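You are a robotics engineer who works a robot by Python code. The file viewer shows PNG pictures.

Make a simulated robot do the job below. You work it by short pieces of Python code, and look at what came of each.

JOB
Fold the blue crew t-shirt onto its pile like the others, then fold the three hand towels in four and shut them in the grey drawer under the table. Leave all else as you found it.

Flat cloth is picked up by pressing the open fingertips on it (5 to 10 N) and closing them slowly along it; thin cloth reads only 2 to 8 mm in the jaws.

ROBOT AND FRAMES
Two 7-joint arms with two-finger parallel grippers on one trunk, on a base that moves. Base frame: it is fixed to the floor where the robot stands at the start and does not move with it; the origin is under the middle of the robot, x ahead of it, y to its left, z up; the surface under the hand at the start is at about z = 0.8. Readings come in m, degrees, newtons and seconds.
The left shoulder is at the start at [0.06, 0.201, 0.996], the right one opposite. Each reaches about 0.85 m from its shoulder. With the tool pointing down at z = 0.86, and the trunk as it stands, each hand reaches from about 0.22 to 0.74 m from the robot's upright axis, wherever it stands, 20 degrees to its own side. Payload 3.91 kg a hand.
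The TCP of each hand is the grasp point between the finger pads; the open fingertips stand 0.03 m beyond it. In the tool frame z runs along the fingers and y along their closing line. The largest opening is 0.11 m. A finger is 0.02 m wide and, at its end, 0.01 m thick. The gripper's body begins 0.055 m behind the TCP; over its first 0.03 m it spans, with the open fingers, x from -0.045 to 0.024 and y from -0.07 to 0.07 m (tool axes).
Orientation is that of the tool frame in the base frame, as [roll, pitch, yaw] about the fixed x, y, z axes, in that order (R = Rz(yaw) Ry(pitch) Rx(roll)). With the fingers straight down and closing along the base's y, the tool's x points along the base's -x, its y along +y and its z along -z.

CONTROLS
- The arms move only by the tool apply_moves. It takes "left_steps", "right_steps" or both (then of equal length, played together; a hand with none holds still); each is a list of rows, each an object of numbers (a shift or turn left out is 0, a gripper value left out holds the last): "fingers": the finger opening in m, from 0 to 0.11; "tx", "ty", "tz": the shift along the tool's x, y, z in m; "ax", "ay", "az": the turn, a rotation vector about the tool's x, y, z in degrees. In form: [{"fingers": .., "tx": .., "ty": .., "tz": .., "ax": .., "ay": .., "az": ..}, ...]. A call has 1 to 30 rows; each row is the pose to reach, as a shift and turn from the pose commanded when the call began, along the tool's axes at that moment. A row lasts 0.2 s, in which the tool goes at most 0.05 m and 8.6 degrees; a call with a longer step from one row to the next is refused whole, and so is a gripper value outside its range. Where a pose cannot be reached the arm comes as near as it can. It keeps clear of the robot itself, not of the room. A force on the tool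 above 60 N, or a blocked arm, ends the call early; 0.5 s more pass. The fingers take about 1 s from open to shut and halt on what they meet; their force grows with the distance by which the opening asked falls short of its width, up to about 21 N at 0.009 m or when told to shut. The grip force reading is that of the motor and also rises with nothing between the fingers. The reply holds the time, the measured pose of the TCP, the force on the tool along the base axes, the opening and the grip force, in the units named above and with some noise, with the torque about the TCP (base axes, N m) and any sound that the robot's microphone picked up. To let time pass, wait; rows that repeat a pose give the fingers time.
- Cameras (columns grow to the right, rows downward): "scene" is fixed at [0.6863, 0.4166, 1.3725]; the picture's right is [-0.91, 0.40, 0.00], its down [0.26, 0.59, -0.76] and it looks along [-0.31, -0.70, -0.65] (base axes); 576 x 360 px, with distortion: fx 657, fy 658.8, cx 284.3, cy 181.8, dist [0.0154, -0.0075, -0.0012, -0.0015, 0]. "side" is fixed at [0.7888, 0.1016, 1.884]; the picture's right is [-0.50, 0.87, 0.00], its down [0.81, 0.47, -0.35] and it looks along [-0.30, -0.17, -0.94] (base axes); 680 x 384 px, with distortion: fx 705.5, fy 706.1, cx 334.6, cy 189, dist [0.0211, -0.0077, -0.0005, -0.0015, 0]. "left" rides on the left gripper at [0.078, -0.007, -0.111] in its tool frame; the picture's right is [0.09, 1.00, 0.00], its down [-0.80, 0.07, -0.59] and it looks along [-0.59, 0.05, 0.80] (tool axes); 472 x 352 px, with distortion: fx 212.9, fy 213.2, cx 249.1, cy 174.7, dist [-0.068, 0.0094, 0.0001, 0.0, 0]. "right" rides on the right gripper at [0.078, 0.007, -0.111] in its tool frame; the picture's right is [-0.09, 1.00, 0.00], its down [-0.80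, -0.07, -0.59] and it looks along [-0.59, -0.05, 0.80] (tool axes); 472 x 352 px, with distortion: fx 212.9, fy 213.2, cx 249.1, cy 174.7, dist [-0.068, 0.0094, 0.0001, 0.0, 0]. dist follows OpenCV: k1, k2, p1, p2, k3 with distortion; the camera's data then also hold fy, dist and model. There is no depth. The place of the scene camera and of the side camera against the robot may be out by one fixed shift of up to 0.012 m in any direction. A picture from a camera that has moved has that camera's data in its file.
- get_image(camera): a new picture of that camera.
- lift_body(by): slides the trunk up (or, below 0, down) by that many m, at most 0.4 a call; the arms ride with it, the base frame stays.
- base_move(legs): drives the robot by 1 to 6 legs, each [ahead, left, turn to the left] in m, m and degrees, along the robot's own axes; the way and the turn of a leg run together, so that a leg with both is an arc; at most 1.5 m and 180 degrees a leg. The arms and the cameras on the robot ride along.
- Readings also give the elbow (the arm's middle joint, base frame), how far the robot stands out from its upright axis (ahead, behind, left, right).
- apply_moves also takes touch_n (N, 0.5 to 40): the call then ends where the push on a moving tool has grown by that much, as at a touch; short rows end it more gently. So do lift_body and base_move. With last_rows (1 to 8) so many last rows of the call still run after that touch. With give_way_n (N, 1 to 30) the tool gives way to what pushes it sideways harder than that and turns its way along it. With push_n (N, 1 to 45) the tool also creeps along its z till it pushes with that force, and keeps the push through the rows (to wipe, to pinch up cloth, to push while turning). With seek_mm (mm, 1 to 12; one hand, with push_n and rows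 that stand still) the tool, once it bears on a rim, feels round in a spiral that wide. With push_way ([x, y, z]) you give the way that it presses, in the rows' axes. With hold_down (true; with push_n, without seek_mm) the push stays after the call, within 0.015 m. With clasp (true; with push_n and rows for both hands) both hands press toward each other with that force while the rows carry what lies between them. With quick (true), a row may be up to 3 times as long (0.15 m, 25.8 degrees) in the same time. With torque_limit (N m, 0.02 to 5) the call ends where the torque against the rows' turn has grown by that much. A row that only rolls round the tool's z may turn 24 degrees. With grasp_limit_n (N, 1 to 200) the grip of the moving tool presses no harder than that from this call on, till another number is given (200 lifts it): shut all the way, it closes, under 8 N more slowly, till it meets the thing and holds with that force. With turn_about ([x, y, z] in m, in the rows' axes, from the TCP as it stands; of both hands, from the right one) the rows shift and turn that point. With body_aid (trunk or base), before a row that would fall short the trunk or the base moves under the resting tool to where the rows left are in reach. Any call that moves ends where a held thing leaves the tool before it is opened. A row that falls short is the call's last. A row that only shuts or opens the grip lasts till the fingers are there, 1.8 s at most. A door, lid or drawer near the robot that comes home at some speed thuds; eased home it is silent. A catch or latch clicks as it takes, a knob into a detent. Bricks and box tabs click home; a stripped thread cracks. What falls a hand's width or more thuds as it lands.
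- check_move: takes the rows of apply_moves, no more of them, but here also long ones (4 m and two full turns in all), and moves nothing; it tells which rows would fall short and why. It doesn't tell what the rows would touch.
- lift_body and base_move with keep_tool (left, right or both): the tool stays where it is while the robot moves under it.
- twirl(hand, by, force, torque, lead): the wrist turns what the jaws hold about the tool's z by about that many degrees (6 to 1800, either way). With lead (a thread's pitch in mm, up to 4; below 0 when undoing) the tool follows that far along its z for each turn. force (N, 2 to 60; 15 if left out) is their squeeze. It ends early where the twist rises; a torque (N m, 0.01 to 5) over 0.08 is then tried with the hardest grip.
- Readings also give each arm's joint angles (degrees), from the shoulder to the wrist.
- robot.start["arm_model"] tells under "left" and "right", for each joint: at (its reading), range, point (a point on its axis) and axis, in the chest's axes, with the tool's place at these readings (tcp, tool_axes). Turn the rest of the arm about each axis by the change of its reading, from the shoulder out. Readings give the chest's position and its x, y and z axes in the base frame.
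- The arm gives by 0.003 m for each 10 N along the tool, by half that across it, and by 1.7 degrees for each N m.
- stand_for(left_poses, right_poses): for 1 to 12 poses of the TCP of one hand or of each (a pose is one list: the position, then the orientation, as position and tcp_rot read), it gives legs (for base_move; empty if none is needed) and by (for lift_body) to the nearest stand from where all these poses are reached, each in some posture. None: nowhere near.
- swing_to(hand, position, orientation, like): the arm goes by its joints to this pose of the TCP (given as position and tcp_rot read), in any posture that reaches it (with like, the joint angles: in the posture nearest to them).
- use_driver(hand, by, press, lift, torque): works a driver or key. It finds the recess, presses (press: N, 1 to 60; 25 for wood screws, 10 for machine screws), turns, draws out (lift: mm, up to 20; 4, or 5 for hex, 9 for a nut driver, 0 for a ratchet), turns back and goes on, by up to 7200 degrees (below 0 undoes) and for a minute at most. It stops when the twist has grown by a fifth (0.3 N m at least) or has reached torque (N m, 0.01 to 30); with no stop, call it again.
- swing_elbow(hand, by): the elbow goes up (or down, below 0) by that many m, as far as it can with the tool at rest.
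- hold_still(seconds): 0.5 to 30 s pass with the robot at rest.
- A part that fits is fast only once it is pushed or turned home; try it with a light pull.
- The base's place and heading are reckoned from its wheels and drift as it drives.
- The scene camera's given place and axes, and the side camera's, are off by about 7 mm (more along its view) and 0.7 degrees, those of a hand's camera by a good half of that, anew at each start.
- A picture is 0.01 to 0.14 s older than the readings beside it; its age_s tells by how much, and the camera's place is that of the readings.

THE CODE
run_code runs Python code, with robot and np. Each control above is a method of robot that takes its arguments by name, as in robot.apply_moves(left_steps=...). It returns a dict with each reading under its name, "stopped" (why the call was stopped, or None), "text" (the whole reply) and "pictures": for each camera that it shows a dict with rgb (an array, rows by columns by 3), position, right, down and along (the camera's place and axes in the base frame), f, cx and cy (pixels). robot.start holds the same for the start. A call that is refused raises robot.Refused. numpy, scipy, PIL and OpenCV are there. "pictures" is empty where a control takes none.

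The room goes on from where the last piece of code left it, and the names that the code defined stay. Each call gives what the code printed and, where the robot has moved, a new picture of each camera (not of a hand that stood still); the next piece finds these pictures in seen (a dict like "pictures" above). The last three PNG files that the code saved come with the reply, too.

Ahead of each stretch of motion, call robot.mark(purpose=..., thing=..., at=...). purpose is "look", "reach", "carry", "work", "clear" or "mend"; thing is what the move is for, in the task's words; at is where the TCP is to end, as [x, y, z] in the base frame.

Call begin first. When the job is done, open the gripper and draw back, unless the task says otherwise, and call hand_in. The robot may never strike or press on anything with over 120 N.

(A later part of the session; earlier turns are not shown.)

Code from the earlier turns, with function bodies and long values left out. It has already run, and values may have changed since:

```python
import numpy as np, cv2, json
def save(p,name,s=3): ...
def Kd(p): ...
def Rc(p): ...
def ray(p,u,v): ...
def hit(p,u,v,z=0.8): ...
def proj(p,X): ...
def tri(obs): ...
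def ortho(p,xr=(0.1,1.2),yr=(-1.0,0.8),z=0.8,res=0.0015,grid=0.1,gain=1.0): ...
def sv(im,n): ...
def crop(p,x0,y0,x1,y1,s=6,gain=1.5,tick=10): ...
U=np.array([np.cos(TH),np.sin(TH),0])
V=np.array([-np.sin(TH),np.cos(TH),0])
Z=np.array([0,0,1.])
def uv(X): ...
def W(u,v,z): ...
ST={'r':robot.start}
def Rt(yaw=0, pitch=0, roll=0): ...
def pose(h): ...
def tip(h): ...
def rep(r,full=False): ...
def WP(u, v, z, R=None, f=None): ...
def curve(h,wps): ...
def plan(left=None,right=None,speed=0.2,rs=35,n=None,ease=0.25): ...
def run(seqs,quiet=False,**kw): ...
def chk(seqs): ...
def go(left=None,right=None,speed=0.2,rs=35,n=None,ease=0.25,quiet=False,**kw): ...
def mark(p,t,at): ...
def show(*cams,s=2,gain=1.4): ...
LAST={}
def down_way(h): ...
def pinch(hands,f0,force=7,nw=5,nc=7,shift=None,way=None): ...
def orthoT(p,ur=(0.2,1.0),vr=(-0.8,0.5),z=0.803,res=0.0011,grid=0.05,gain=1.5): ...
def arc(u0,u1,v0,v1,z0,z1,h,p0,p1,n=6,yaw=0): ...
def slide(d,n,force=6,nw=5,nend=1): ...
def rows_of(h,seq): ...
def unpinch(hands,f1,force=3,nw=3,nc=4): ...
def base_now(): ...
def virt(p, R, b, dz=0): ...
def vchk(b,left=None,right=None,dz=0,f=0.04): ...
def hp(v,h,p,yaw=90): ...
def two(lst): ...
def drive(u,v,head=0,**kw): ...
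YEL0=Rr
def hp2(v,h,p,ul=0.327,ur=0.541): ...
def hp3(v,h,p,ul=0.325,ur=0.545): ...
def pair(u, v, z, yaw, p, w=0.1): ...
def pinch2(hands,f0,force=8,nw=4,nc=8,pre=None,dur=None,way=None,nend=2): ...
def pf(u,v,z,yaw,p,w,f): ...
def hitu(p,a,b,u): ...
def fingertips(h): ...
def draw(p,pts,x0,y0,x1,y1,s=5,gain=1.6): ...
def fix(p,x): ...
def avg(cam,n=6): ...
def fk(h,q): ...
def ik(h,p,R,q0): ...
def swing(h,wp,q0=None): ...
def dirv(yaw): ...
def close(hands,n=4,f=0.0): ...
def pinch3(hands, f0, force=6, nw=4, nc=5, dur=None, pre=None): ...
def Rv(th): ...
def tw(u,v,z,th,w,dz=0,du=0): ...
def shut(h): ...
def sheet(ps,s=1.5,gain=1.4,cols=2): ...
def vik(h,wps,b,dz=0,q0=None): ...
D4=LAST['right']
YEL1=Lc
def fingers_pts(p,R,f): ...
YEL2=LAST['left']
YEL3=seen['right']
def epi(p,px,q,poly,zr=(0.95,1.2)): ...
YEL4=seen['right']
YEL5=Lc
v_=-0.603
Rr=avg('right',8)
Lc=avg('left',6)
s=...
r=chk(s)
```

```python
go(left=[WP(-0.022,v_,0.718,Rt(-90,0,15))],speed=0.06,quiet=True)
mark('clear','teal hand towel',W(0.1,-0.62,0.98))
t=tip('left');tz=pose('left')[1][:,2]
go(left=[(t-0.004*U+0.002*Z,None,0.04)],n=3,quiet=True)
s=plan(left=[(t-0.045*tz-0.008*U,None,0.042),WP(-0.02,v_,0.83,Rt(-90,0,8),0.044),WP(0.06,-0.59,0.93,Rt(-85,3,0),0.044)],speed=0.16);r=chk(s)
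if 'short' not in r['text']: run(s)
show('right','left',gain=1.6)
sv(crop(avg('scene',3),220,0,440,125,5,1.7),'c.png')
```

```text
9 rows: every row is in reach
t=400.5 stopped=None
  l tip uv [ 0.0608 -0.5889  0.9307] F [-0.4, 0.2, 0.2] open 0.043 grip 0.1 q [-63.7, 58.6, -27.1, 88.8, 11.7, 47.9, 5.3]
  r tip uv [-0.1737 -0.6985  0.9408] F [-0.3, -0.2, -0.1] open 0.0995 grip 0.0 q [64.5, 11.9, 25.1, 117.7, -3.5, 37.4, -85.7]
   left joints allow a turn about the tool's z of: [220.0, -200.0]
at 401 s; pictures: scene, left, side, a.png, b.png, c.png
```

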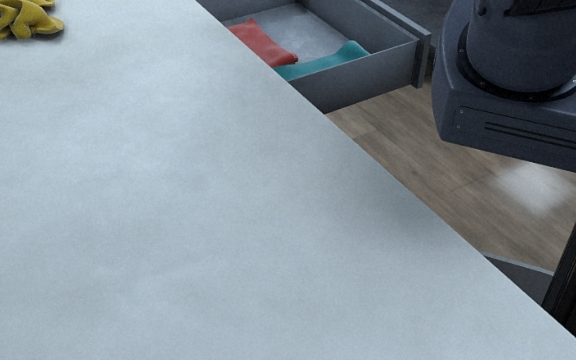

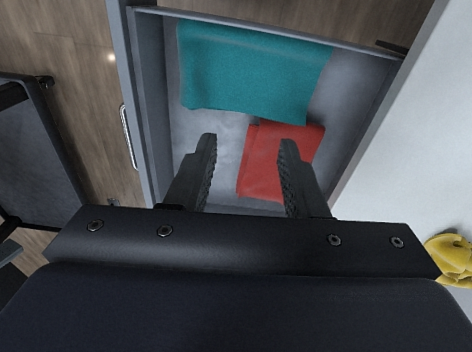

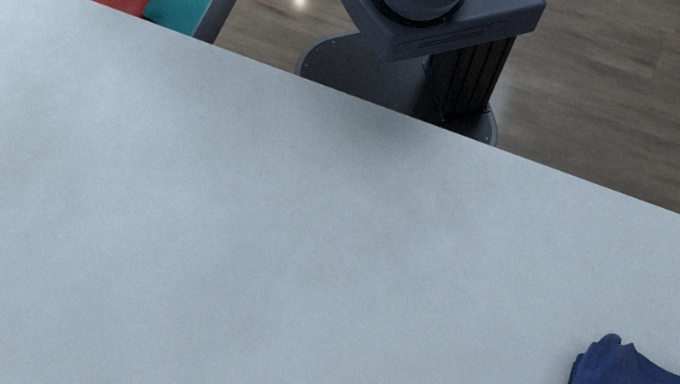

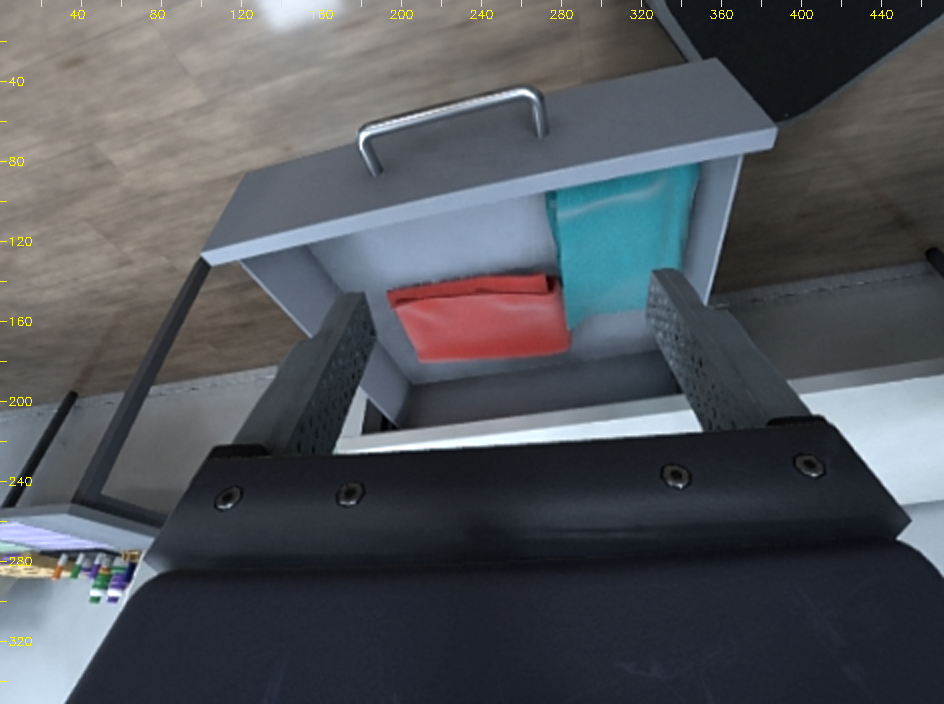

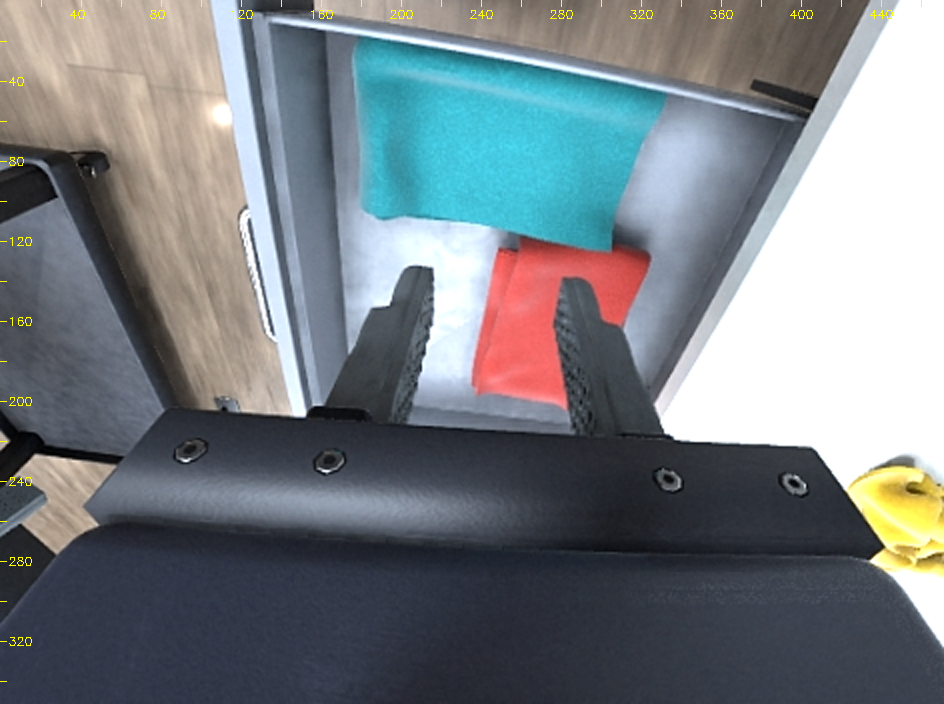

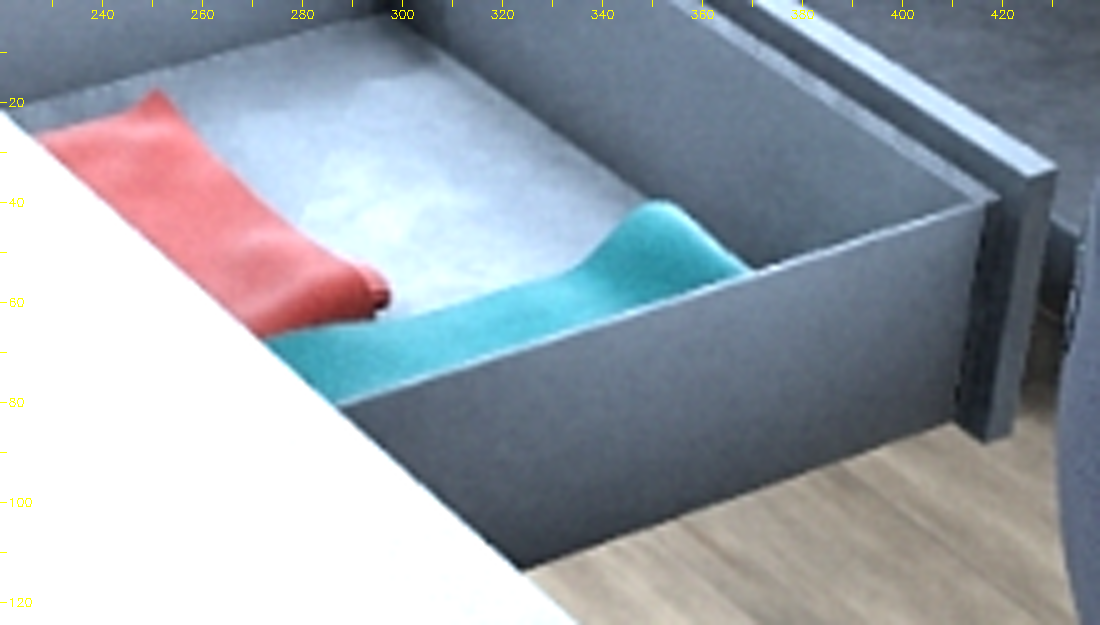

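```python
Lc,Rr=avg('left',6),avg('right',6);DR2=(Lc,Rr)
X,e=tri([(Lc,305,124),(Rr,284,164)]);print('top corner',uv(X),np.round(e,4))
print([uv(hit(Lc,*px,z)) for px,z in [((185,107),0.685),((176,30),0.68),((332,47),0.68)]])
sv(crop(YEL2,120,45,230,145,9,1.25),'a.png')
sv(np.hstack([crop(YEL5,335,165,445,245,6,1.2),crop(YEL4,0,35,110,150,6,1.8)[:480]]),'b.png')
sv(orthoT(YEL2,(0.4,0.95),(-1.12,-0.72),0.82,0.0006,0.05,1.2),'c.png')
```

```text
top corner [ 0.1829 -0.6702  0.6872] [0.0005 0.0005]
[array([-0.0481, -0.6775,  0.685 ]), array([-0.0634, -0.5548,  0.68  ]), array([ 0.1836, -0.5345,  0.68  ])]
at 401 s; pictures: a.png, b.png, c.png
```

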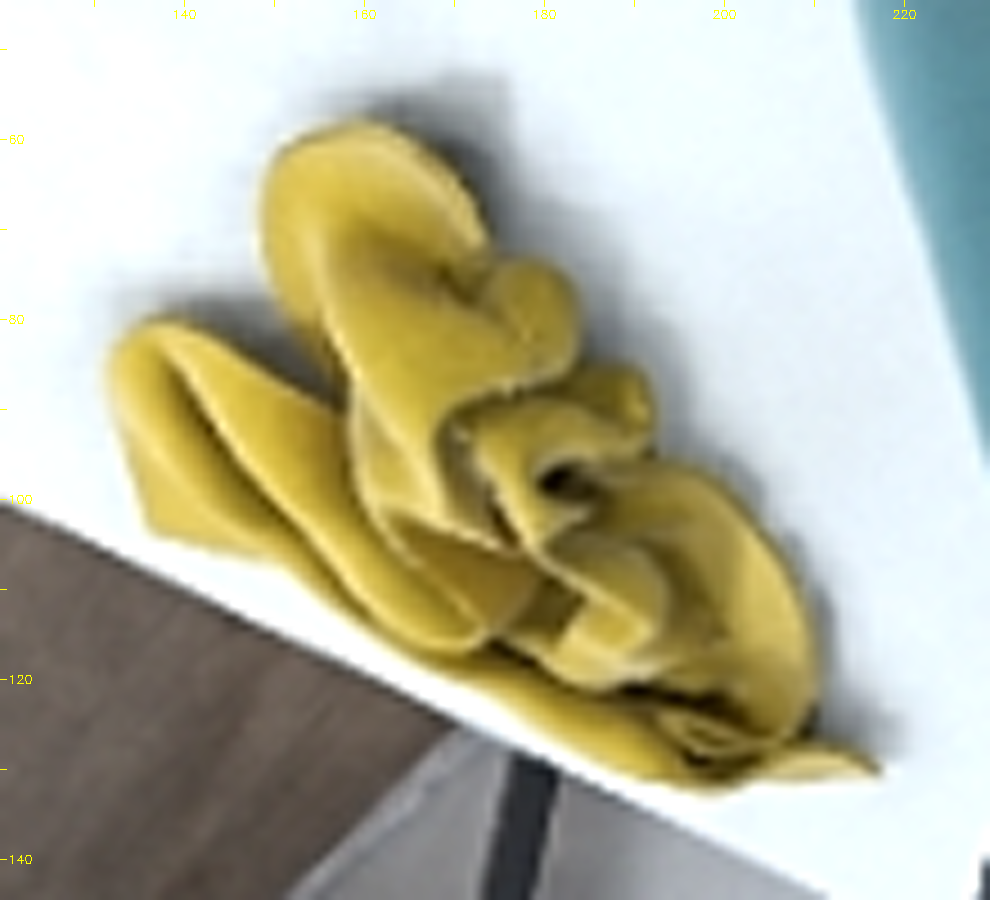

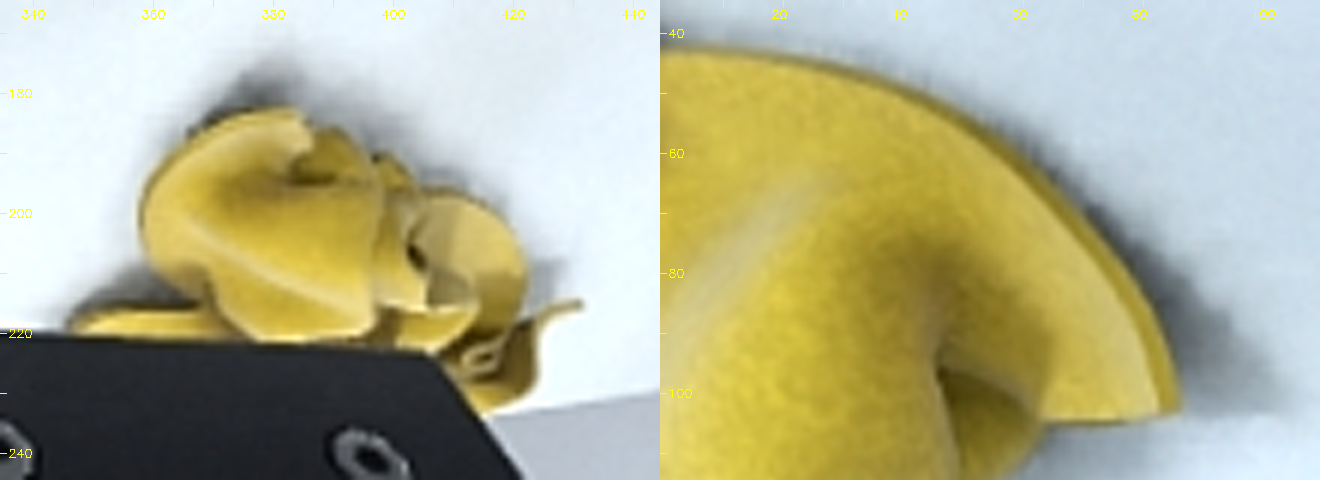

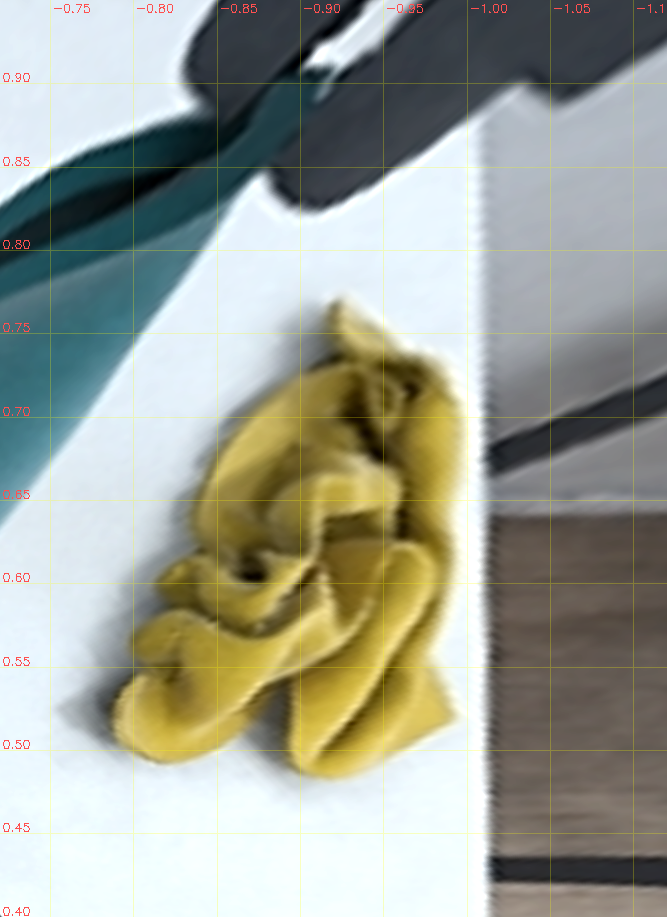

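```python
Sc_=avg('scene',8)
sv(crop(Sc_,0,0,90,55,12,1.5),'a.png')
sv(np.hstack([crop(YEL3,0,20,110,150,6,1.8),crop(YEL4,0,20,110,150,6,1.8)]),'b.png')
sv(np.hstack([crop(YEL0,0,0,70,200,5,1.8),crop(Lc,402,152,472,352,5,1.3),crop(D4,350,0,450,200,5,1.8)]),'c.png')
for n in ['YEL0','YEL1','YEL2','YEL3','YEL4','YEL5']: print(n,uv(np.array(globals()[n]['position'])))
```

```text
YEL0 [ 0.4532 -0.5966  1.0287]
YEL1 [ 0.5587 -0.5634  0.9502]
YEL2 [ 0.4372 -0.4023  1.2552]
YEL3 [ 0.2806 -0.7185  1.0409]
YEL4 [ 0.2727 -0.739   1.0511]
YEL5 [ 0.1517 -0.5219  1.1229]
at 401 s; pictures: a.png, b.png, c.png
```

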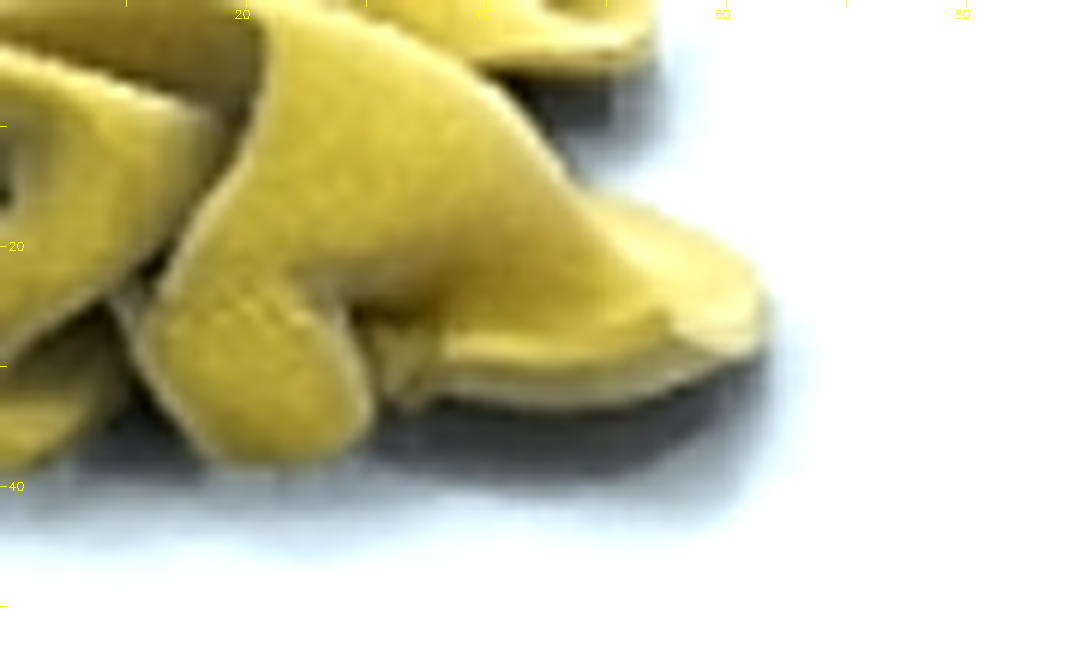

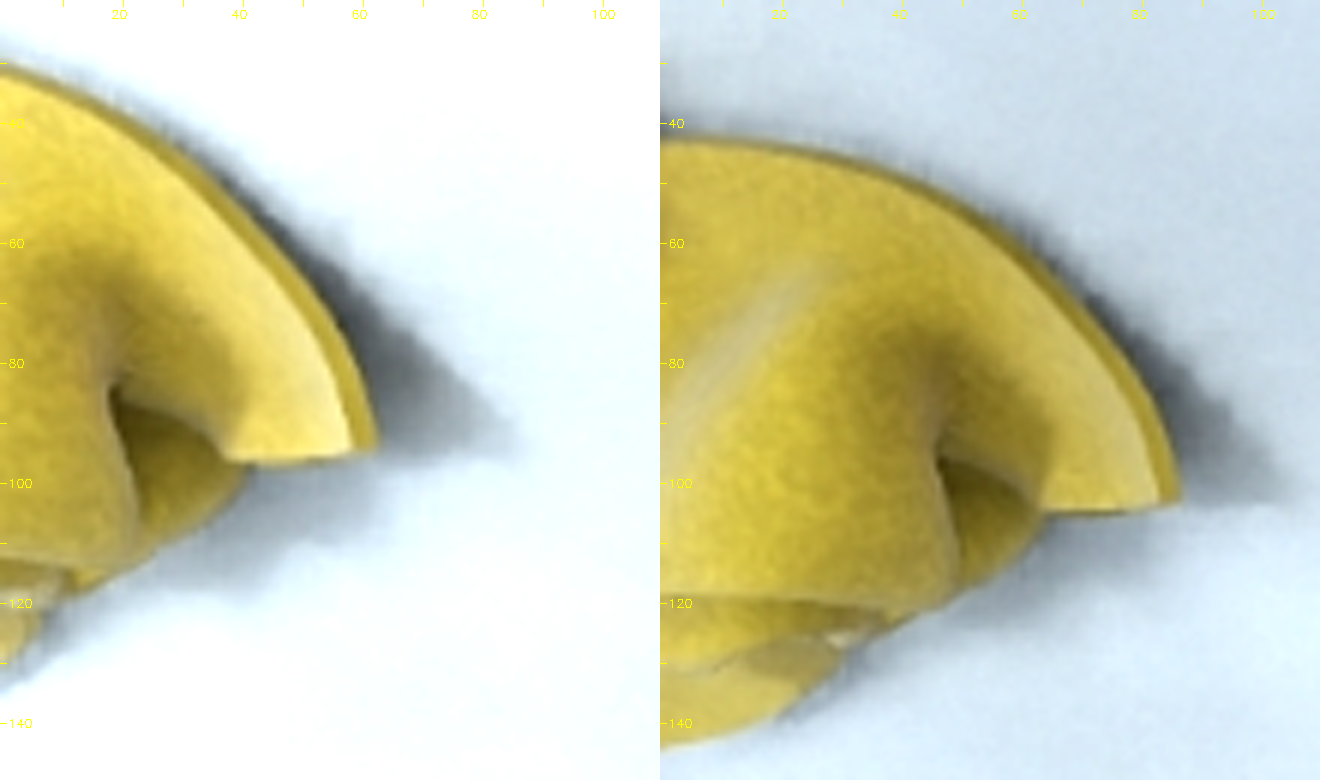

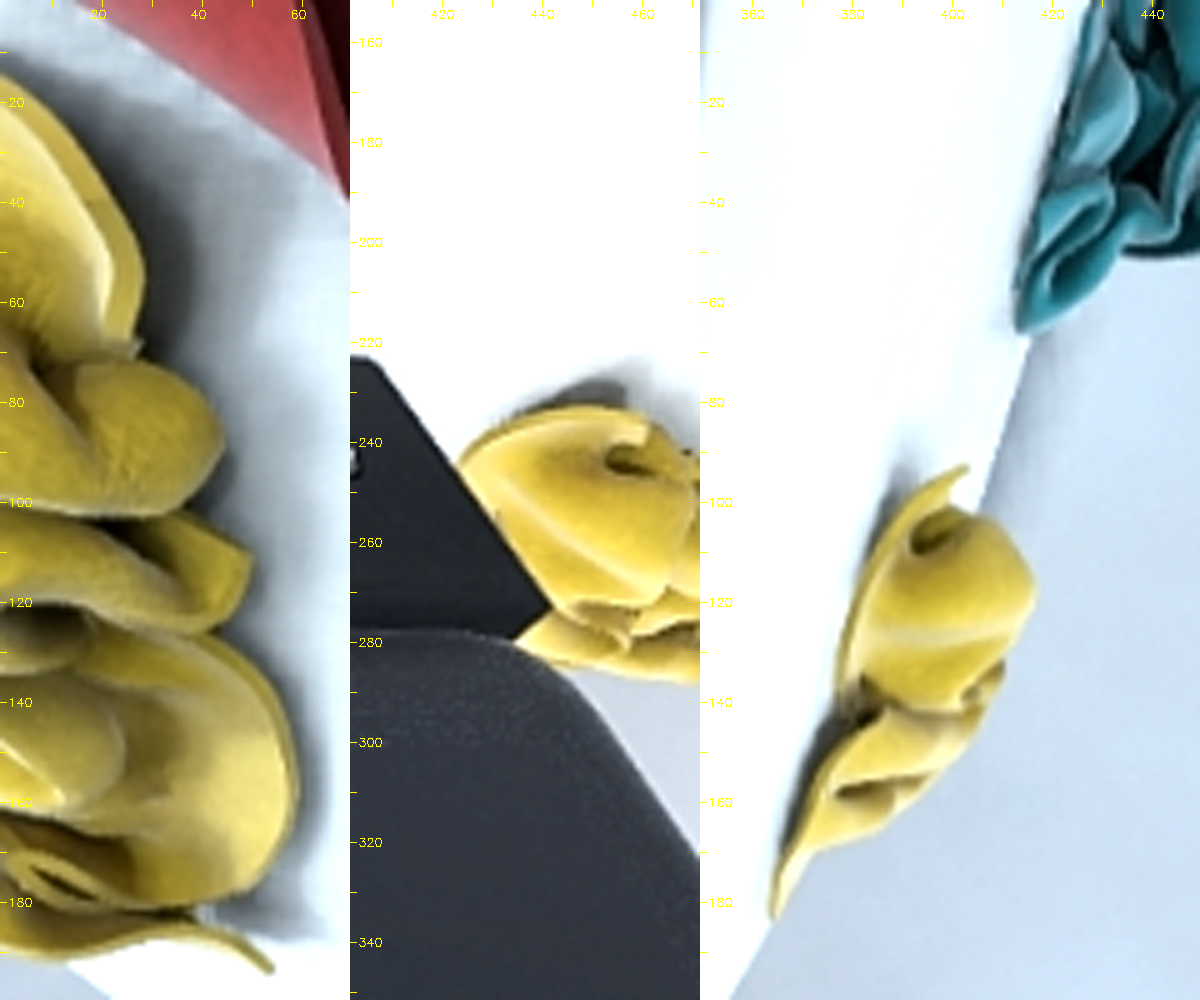

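```python
obs=[(YEL3,60,94),(YEL4,85,103),(D4,402.5,93),(YEL5,383,183),(Lc,458,233.5),(YEL0,24,53)]
YA,e=tri(obs);print(uv(YA),np.round(e,4));print('scene',proj(Sc_,YA),'Y2',proj(YEL2,YA))
def epi2(p,px,qs,zr=(0.8,0.9)):
    best=None
    PP=[(q,np.vstack([np.linspace(np.array(pl[i],float),np.array(pl[i+1],float),40) for i in range(len(pl)-1)])) for q,pl in qs]
    for z in np.arange(*zr,0.0005):
        X=hit(p,*px,z);d=0
        for q,pp in PP:
            a,b=proj(q,X);d+=np.hypot(pp[:,0]-a,pp[:,1]-b).min()
        if best is None or d<best[0]:best=(d,X)
    return best
e1D=[(402.5,93),(397,97),(391,103),(385,112),(380,123),(377.5,135)]
for px in [(80,86),(68,69),(50,53),(30,45),(5,42.5)]:
    d,X=epi2(YEL4,px,[(D4,e1D)]);print('edge1',px,round(d,1),uv(X))
X,e=tri([(YEL4,64,104),(D4,399,101),(YEL5,386,189),(Lc,460,240),(YEL3,38,95)]);print('edge2',uv(X),np.round(e,4))
X,e=tri([(YEL4,46,96),(D4,392,109),(YEL5,382,193),(Lc,452,243),(YEL3,19,84)]);print('hole',uv(X),np.round(e,4))
X,e=tri([(YEL1,115,160),(YEL2,217,130),(YEL0,54,194),(YEL5,431,215)]);print('far tip',uv(X),np.round(e,4))
X,e=tri([(D4,364.5,183),(YEL2,136,103)]);print('right corner',uv(X),np.round(e,4))
```

```text
[ 0.5291 -0.7871  0.8237] [0.0064 0.0055 0.0026 0.0061 0.0079 0.0071]
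scene (array(50.2832), array(29.2792)) Y2 (array(170.1284), array(64.2921))
edge1 (80, 86) 0.0 [ 0.5062 -0.7997  0.816 ]
edge1 (68, 69) 0.1 [ 0.4959 -0.8165  0.81  ]
edge1 (50, 53) 0.1 [ 0.4892 -0.8365  0.8075]
edge1 (30, 45) 0.1 [ 0.4925 -0.8552  0.8075]
edge1 (5, 42.5) 2.9 [ 0.5067 -0.8778  0.807 ]
edge2 [ 0.5542 -0.8089  0.8187] [0.0066 0.0037 0.0051 0.0101 0.0081]
hole [ 0.5625 -0.8317  0.8097] [0.0059 0.0027 0.0061 0.0094 0.0096]
far tip [ 0.7553 -0.9041  0.8325] [0.0044 0.0019 0.0064 0.0045]
right corner [ 0.52   -1.0085  0.806 ] [0.0003 0.0003]
at 401 s; pictures: none, as the robot has not moved
```

```python
mark('reach','yellow hand towel',W(0.5,-0.785,0.92))
drive(0.015,-0.285,0)
s=plan(right=[WP(0.49,-0.785,0.895,Rt(0,12),0.05)],left=[WP(0.42,-0.2,0.98,Rt(-32,8)),WP(0.42,0.02,1.0,Rt(-25,12))],speed=0.27,rs=40);r=chk(s)
if 'short' not in r['text']: run(s)
show('right','scene',gain=1.3)
sv(crop(LAST['right'],150,30,350,200,5,1.5),'c.png')
```

```text
t=403.5 stopped=None
  l tip uv [ 0.4083 -0.4095  0.9302] F [-0.3, 0.0, 0.2] open 0.043 grip 0.0 q [-63.7, 58.7, -27.1, 88.8, 11.7, 47.9, 5.4]
  r tip uv [ 0.361  -0.6641  0.941 ] F [-0.5, -0.5, -0.1] open 0.0995 grip 0.0 q [64.5, 11.8, 25.1, 117.7, -3.5, 37.4, -85.7]
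  base uv [ 0.0127 -0.278   0.    ] head 1.1000000000000016
Traceback (most recent call last):
  File "code127", line 3, in <module>
    s=plan(right=[WP(0.49,-0.785,0.895,Rt(0,12),0.05)],left=[WP(0.42,-0.2,0.98,Rt(-32,8)),WP(0.42,0.02,1.0,Rt(-25,12))],speed=0.27,rs=40);r=chk(s)
  File "code5", line 51, in plan
    pp=PchipInterpolator(T,ps)(s);RR=Slerp(T,Rs)(s);ff=np.interp(s,T,fs)
       ~~~~~~~~~~~~~~~~~^^^^^^
ValueError: The length of `y` along `axis`=0 doesn't match the length of `x`
at 403 s; pictures: scene, right, left, side
```

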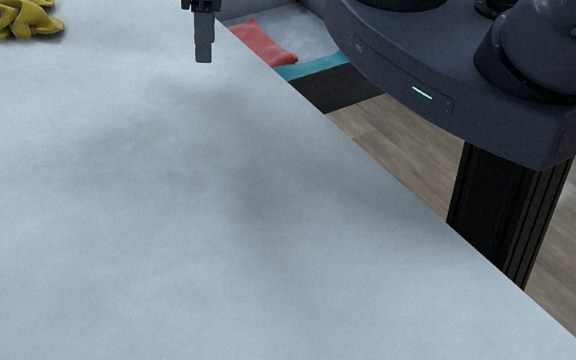

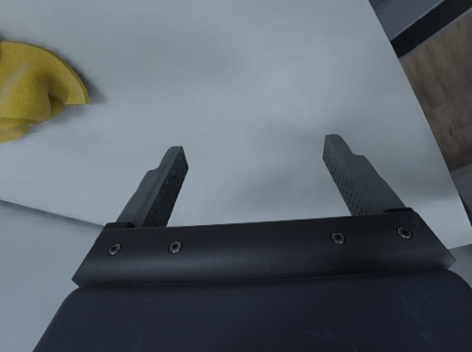

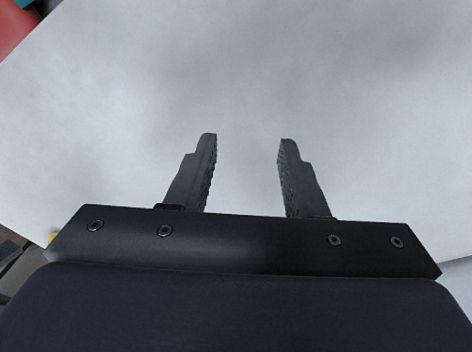

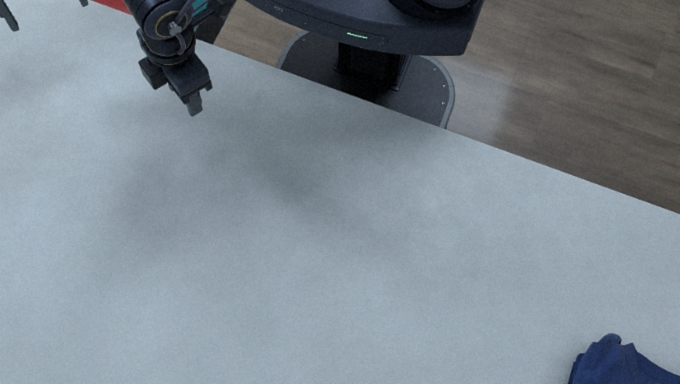

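```python
s=plan(right=[WP(0.43,-0.73,0.925,Rt(22,15),0.07),WP(0.49,-0.785,0.895,Rt(0,12),0.05)],left=[WP(0.42,-0.2,0.98,Rt(-32,8)),WP(0.42,0.02,1.0,Rt(-25,12))],speed=0.27,rs=40);r=chk(s)
if 'short' not in r['text']: run(s)
show('right','scene',gain=1.3)
sv(crop(LAST['right'],150,30,350,200,5,1.5),'c.png')
```

```text
11 rows: every row is in reach
t=406.2 stopped=None
  l tip uv [0.4204 0.0204 1.0001] F [-0.2, -0.3, -0.1] open 0.043 grip 0.1 q [-27.0, 13.3, -43.7, 114.7, -3.0, 41.2, -41.1]
  r tip uv [ 0.4899 -0.7849  0.8944] F [-0.3, -0.5, -0.4] open 0.0493 grip 0.0 q [41.4, 33.7, 3.9, 86.4, -16.1, 38.6, -28.6]
   left joints allow a turn about the tool's z of: [140.0, -270.0] | right joints allow a turn about the tool's z of: [250.0, -170.0]
at 406 s; pictures: scene, right, left, side, a.png, b.png, c.png
```

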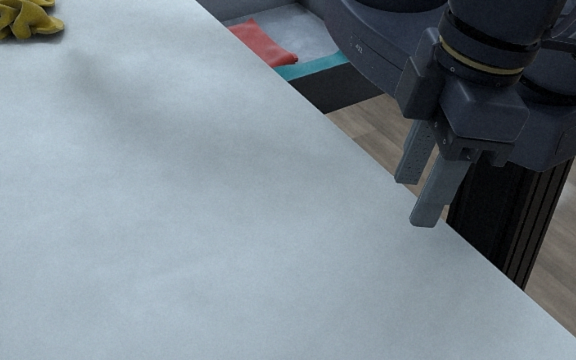

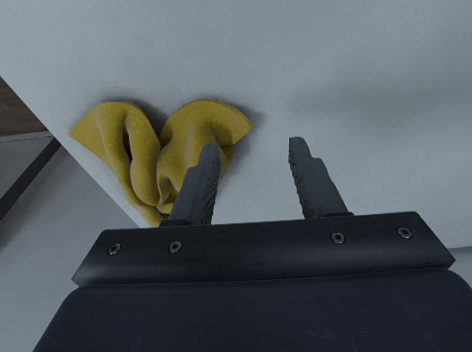

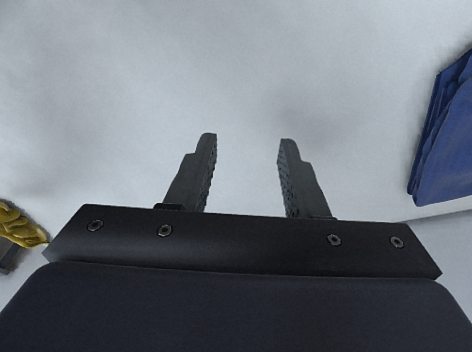

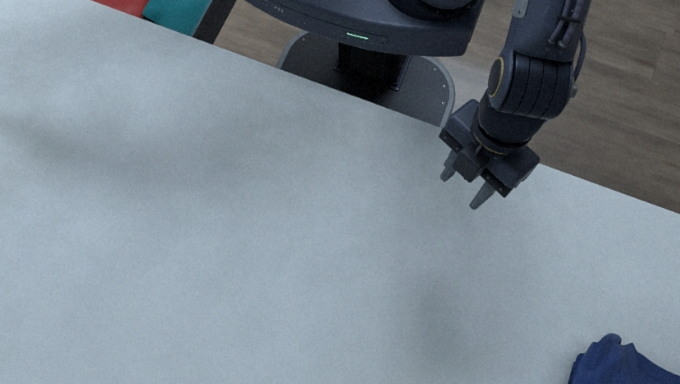

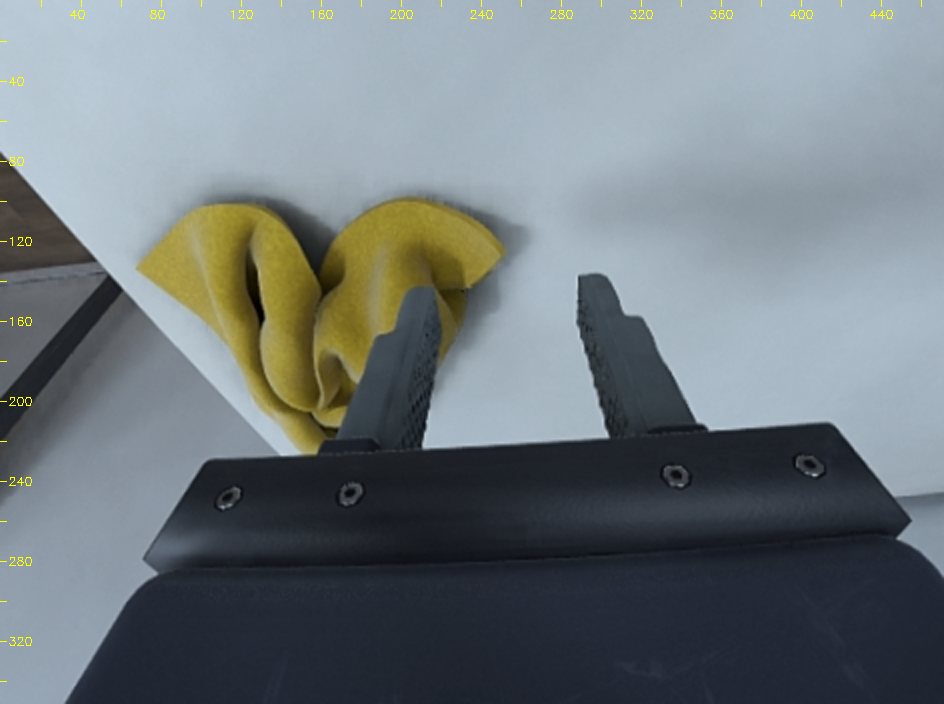

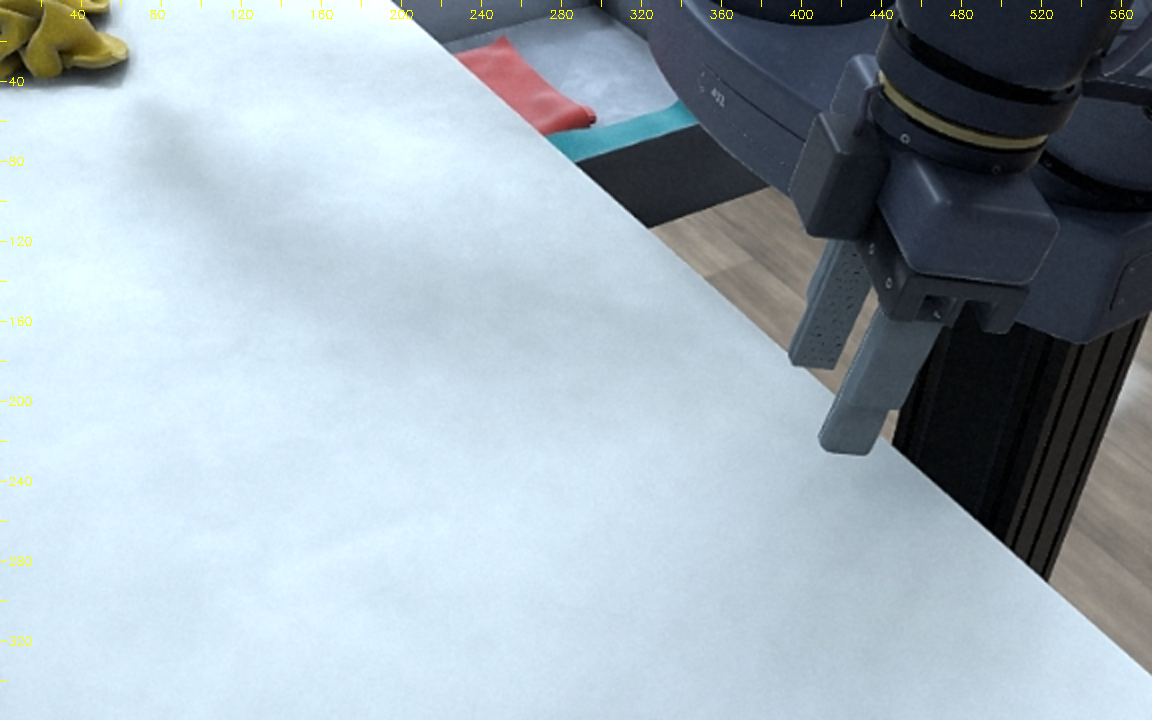

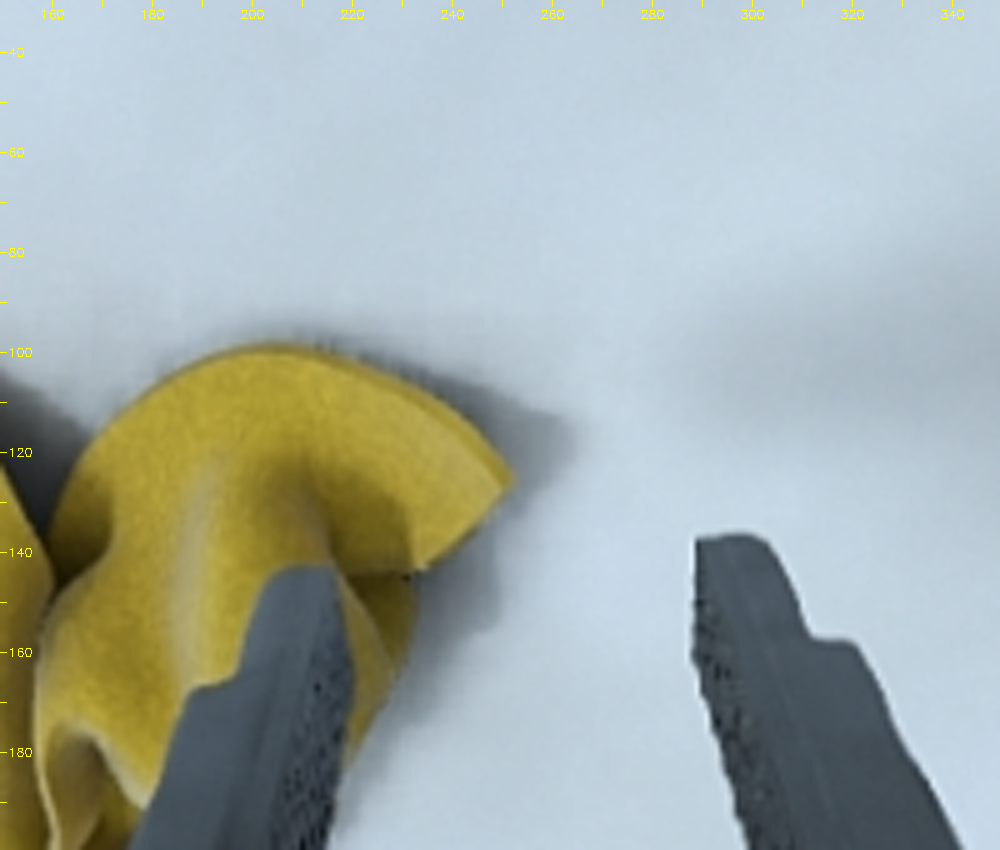

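```python
Rr=LAST['right'];YEL6=Rr
X,e=tri([(Rr,251.5,125.5),(YEL4,85,103),(D4,402.5,93)]);print(uv(X),np.round(e,4))
X2,e=tri([(Rr,251.5,125.5),(LAST['scene'],55,26)]);print(uv(X2),np.round(e,4))
print([uv(hit(Rr,251.5,125.5,z)) for z in (0.82,0.826,0.832)])
print('edge2 kink',uv(hit(Rr,233,143,0.822)),'edge1',uv(hit(Rr,230,105,0.81)),'valley',uv(hit(Rr,215,120,0.808)))
YA=hit(Rr,251.5,125.5,0.826);RY=Rt(-3,12)
p=YA-0.008*V-0.006*U;p[2]=0.812
sv(draw(Rr,fingers_pts(p,RY,0.036),170,80,300,170,8,1.6),'a.png');print(uv(p))
```

```text
[ 0.5177 -0.7851  0.8275] [0.0024 0.0025 0.0003]
[ 0.5195 -0.7835  0.8283] [0.0016 0.0016]
[array([ 0.5236, -0.783 ,  0.82  ]), array([ 0.5193, -0.7828,  0.826 ]), array([ 0.515 , -0.7826,  0.832 ])]
edge2 kink [ 0.5446 -0.8066  0.822 ] edge1 [ 0.5019 -0.8042  0.81  ] valley [ 0.5202 -0.8244  0.808 ]
[ 0.5133 -0.7908  0.812 ]
at 406 s; pictures: a.png
```

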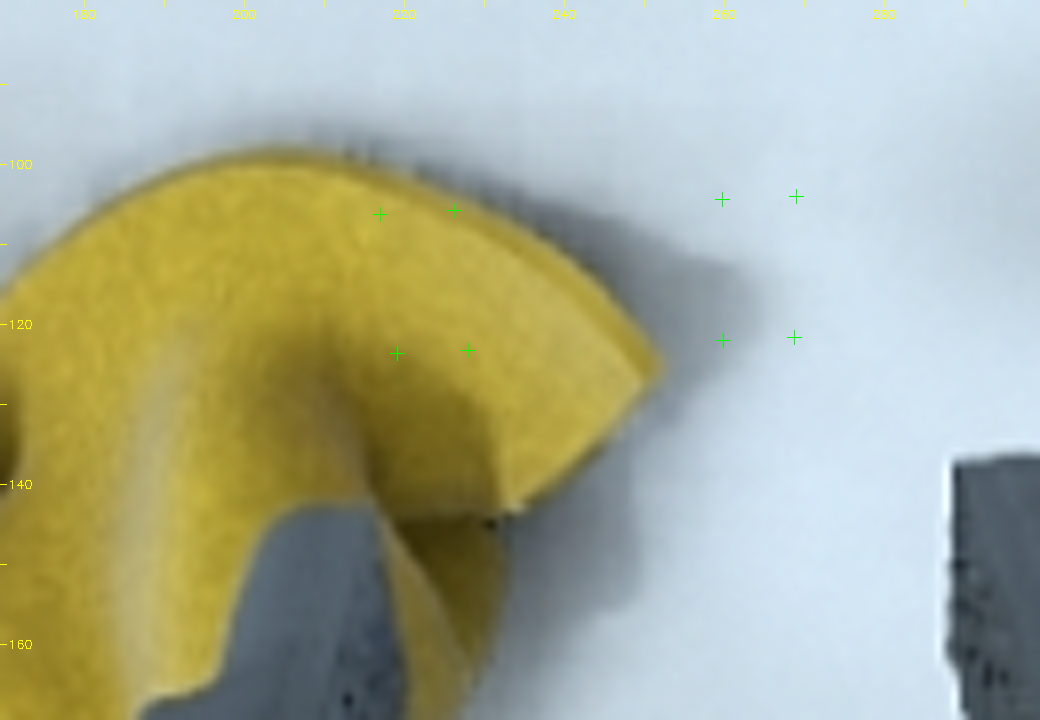

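```python
mark('reach','yellow hand towel',W(0.514,-0.792,0.842))
go(right=[WP(0.513,-0.791,0.85,RY,0.04),WP(0.52,-0.792,0.8125,RY,0.038)],speed=0.1,quiet=True)
mark('work','yellow hand towel',W(0.514,-0.803,0.842))
go(right=[WP(0.52,-0.803,0.8125,RY,0.012)],n=4,quiet=True)
shut('right')
show('right',gain=1.4)
sv(crop(LAST['right'],170,70,330,200,6,1.8),'b.png')
```

```text
t=409.9 stopped=None
  l tip uv [0.4204 0.0202 1.    ] F [-0.1, -0.2, -0.2] open 0.043 grip 0.0 q [-27.1, 13.3, -43.7, 114.7, -3.0, 41.2, -40.9]
  r tip uv [ 0.5195 -0.803   0.8125] F [-0.2, -0.5, -0.2] open 0.0025 grip 21.1 q [41.8, 47.6, 2.1, 76.4, -16.3, 34.1, -26.8]
   right joints allow a turn about the tool's z of: [240.0, -170.0]
at 410 s; pictures: scene, right, side, a.png, b.png
```

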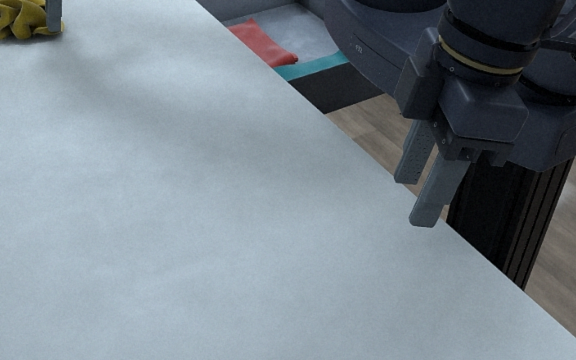

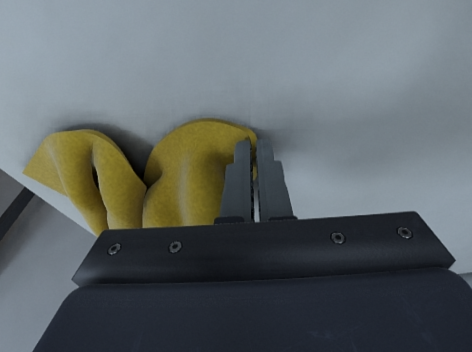

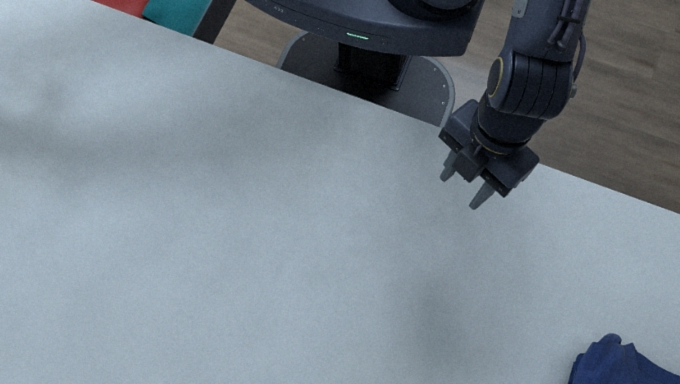

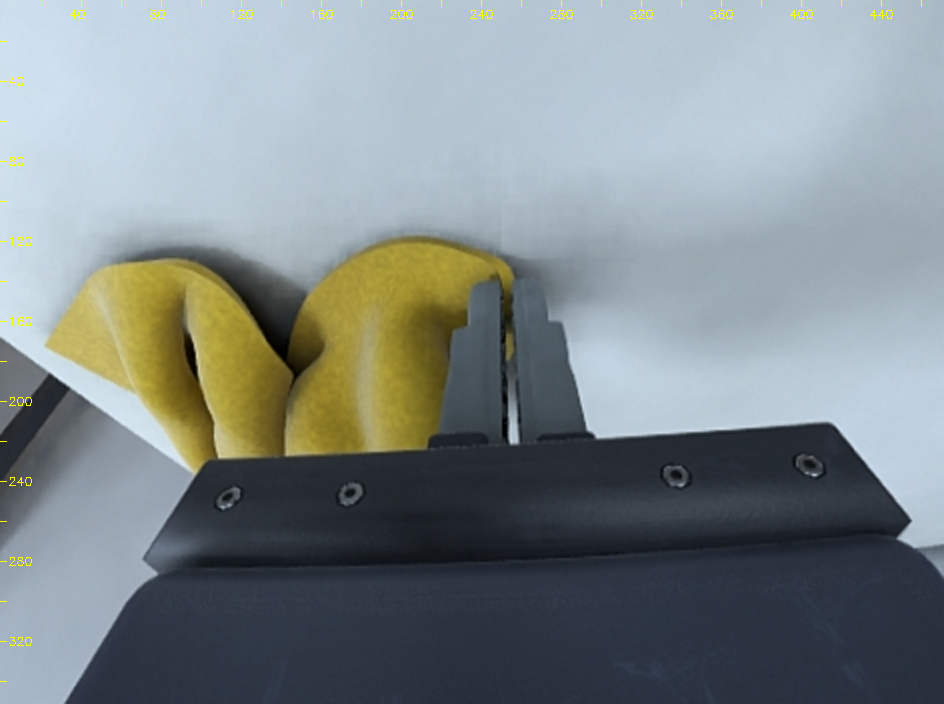

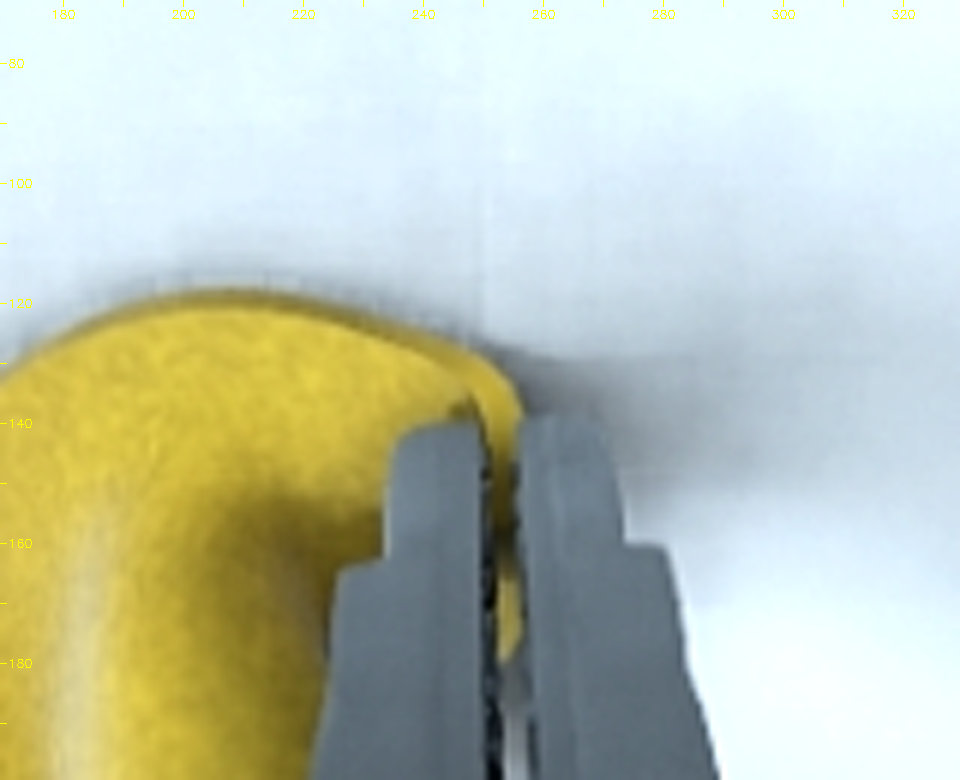

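```python
wps=[WP(0.52,-0.79,0.9,Rt(-5,12)),WP(0.52,-0.72,1.08,Rv(15)@Rt(-30,5)),WP(0.52,-0.55,1.27,Rv(35)@Rt(-65,0)),WP(0.52,-0.34,1.36,Rv(50)@Rt(-90,0))]
vik('right',wps,(0.0127,-0.278,1.1),q0=ST['r']['right_joint angles'])
s=plan(right=wps,speed=0.22,ease=0.35);r=chk(s)
mark('carry','yellow hand towel',W(0.5,-0.34,1.38))
if 'short' not in r['text']: run(s)
show('side','scene','left',gain=1.3)
```

```text
[ 0.52 -0.79  0.9 ] [ 38.  37.   2.  80. -16.  42. -22.] err 0.0 elbow z 1.32
    [ 0.52 -0.72  1.08] [ 27.  15.   4.  87. -17.  52.  12.] err 0.0 elbow z 1.40
    [ 0.52 -0.55  1.27] [  2.  -0.  11.  86. -25.  62.  75.] err 0.0 elbow z 1.42
    [ 0.52 -0.34  1.36] [-32.  11.  15.  79. -53.  70. 139.] err 0.0 elbow z 1.43
22 rows: every row is in reach
t=415.5 stopped=None
  l tip uv [0.4205 0.0211 0.9998] F [0.1, -0.4, -0.4] open 0.043 grip 0.0 q [-27.0, 13.4, -43.7, 114.7, -3.0, 41.2, -41.0]
  r tip uv [ 0.5211 -0.3418  1.362 ] F [-0.5, -0.6, -0.9] open 0.0025 grip 21.3 q [-24.6, 11.4, 24.9, 78.4, -55.2, 71.7, 139.0]
   right joints allow a turn about the tool's z of: [30.0, -310.0]
at 420 s; pictures: scene, right, side, a.png, b.png, c.png
```

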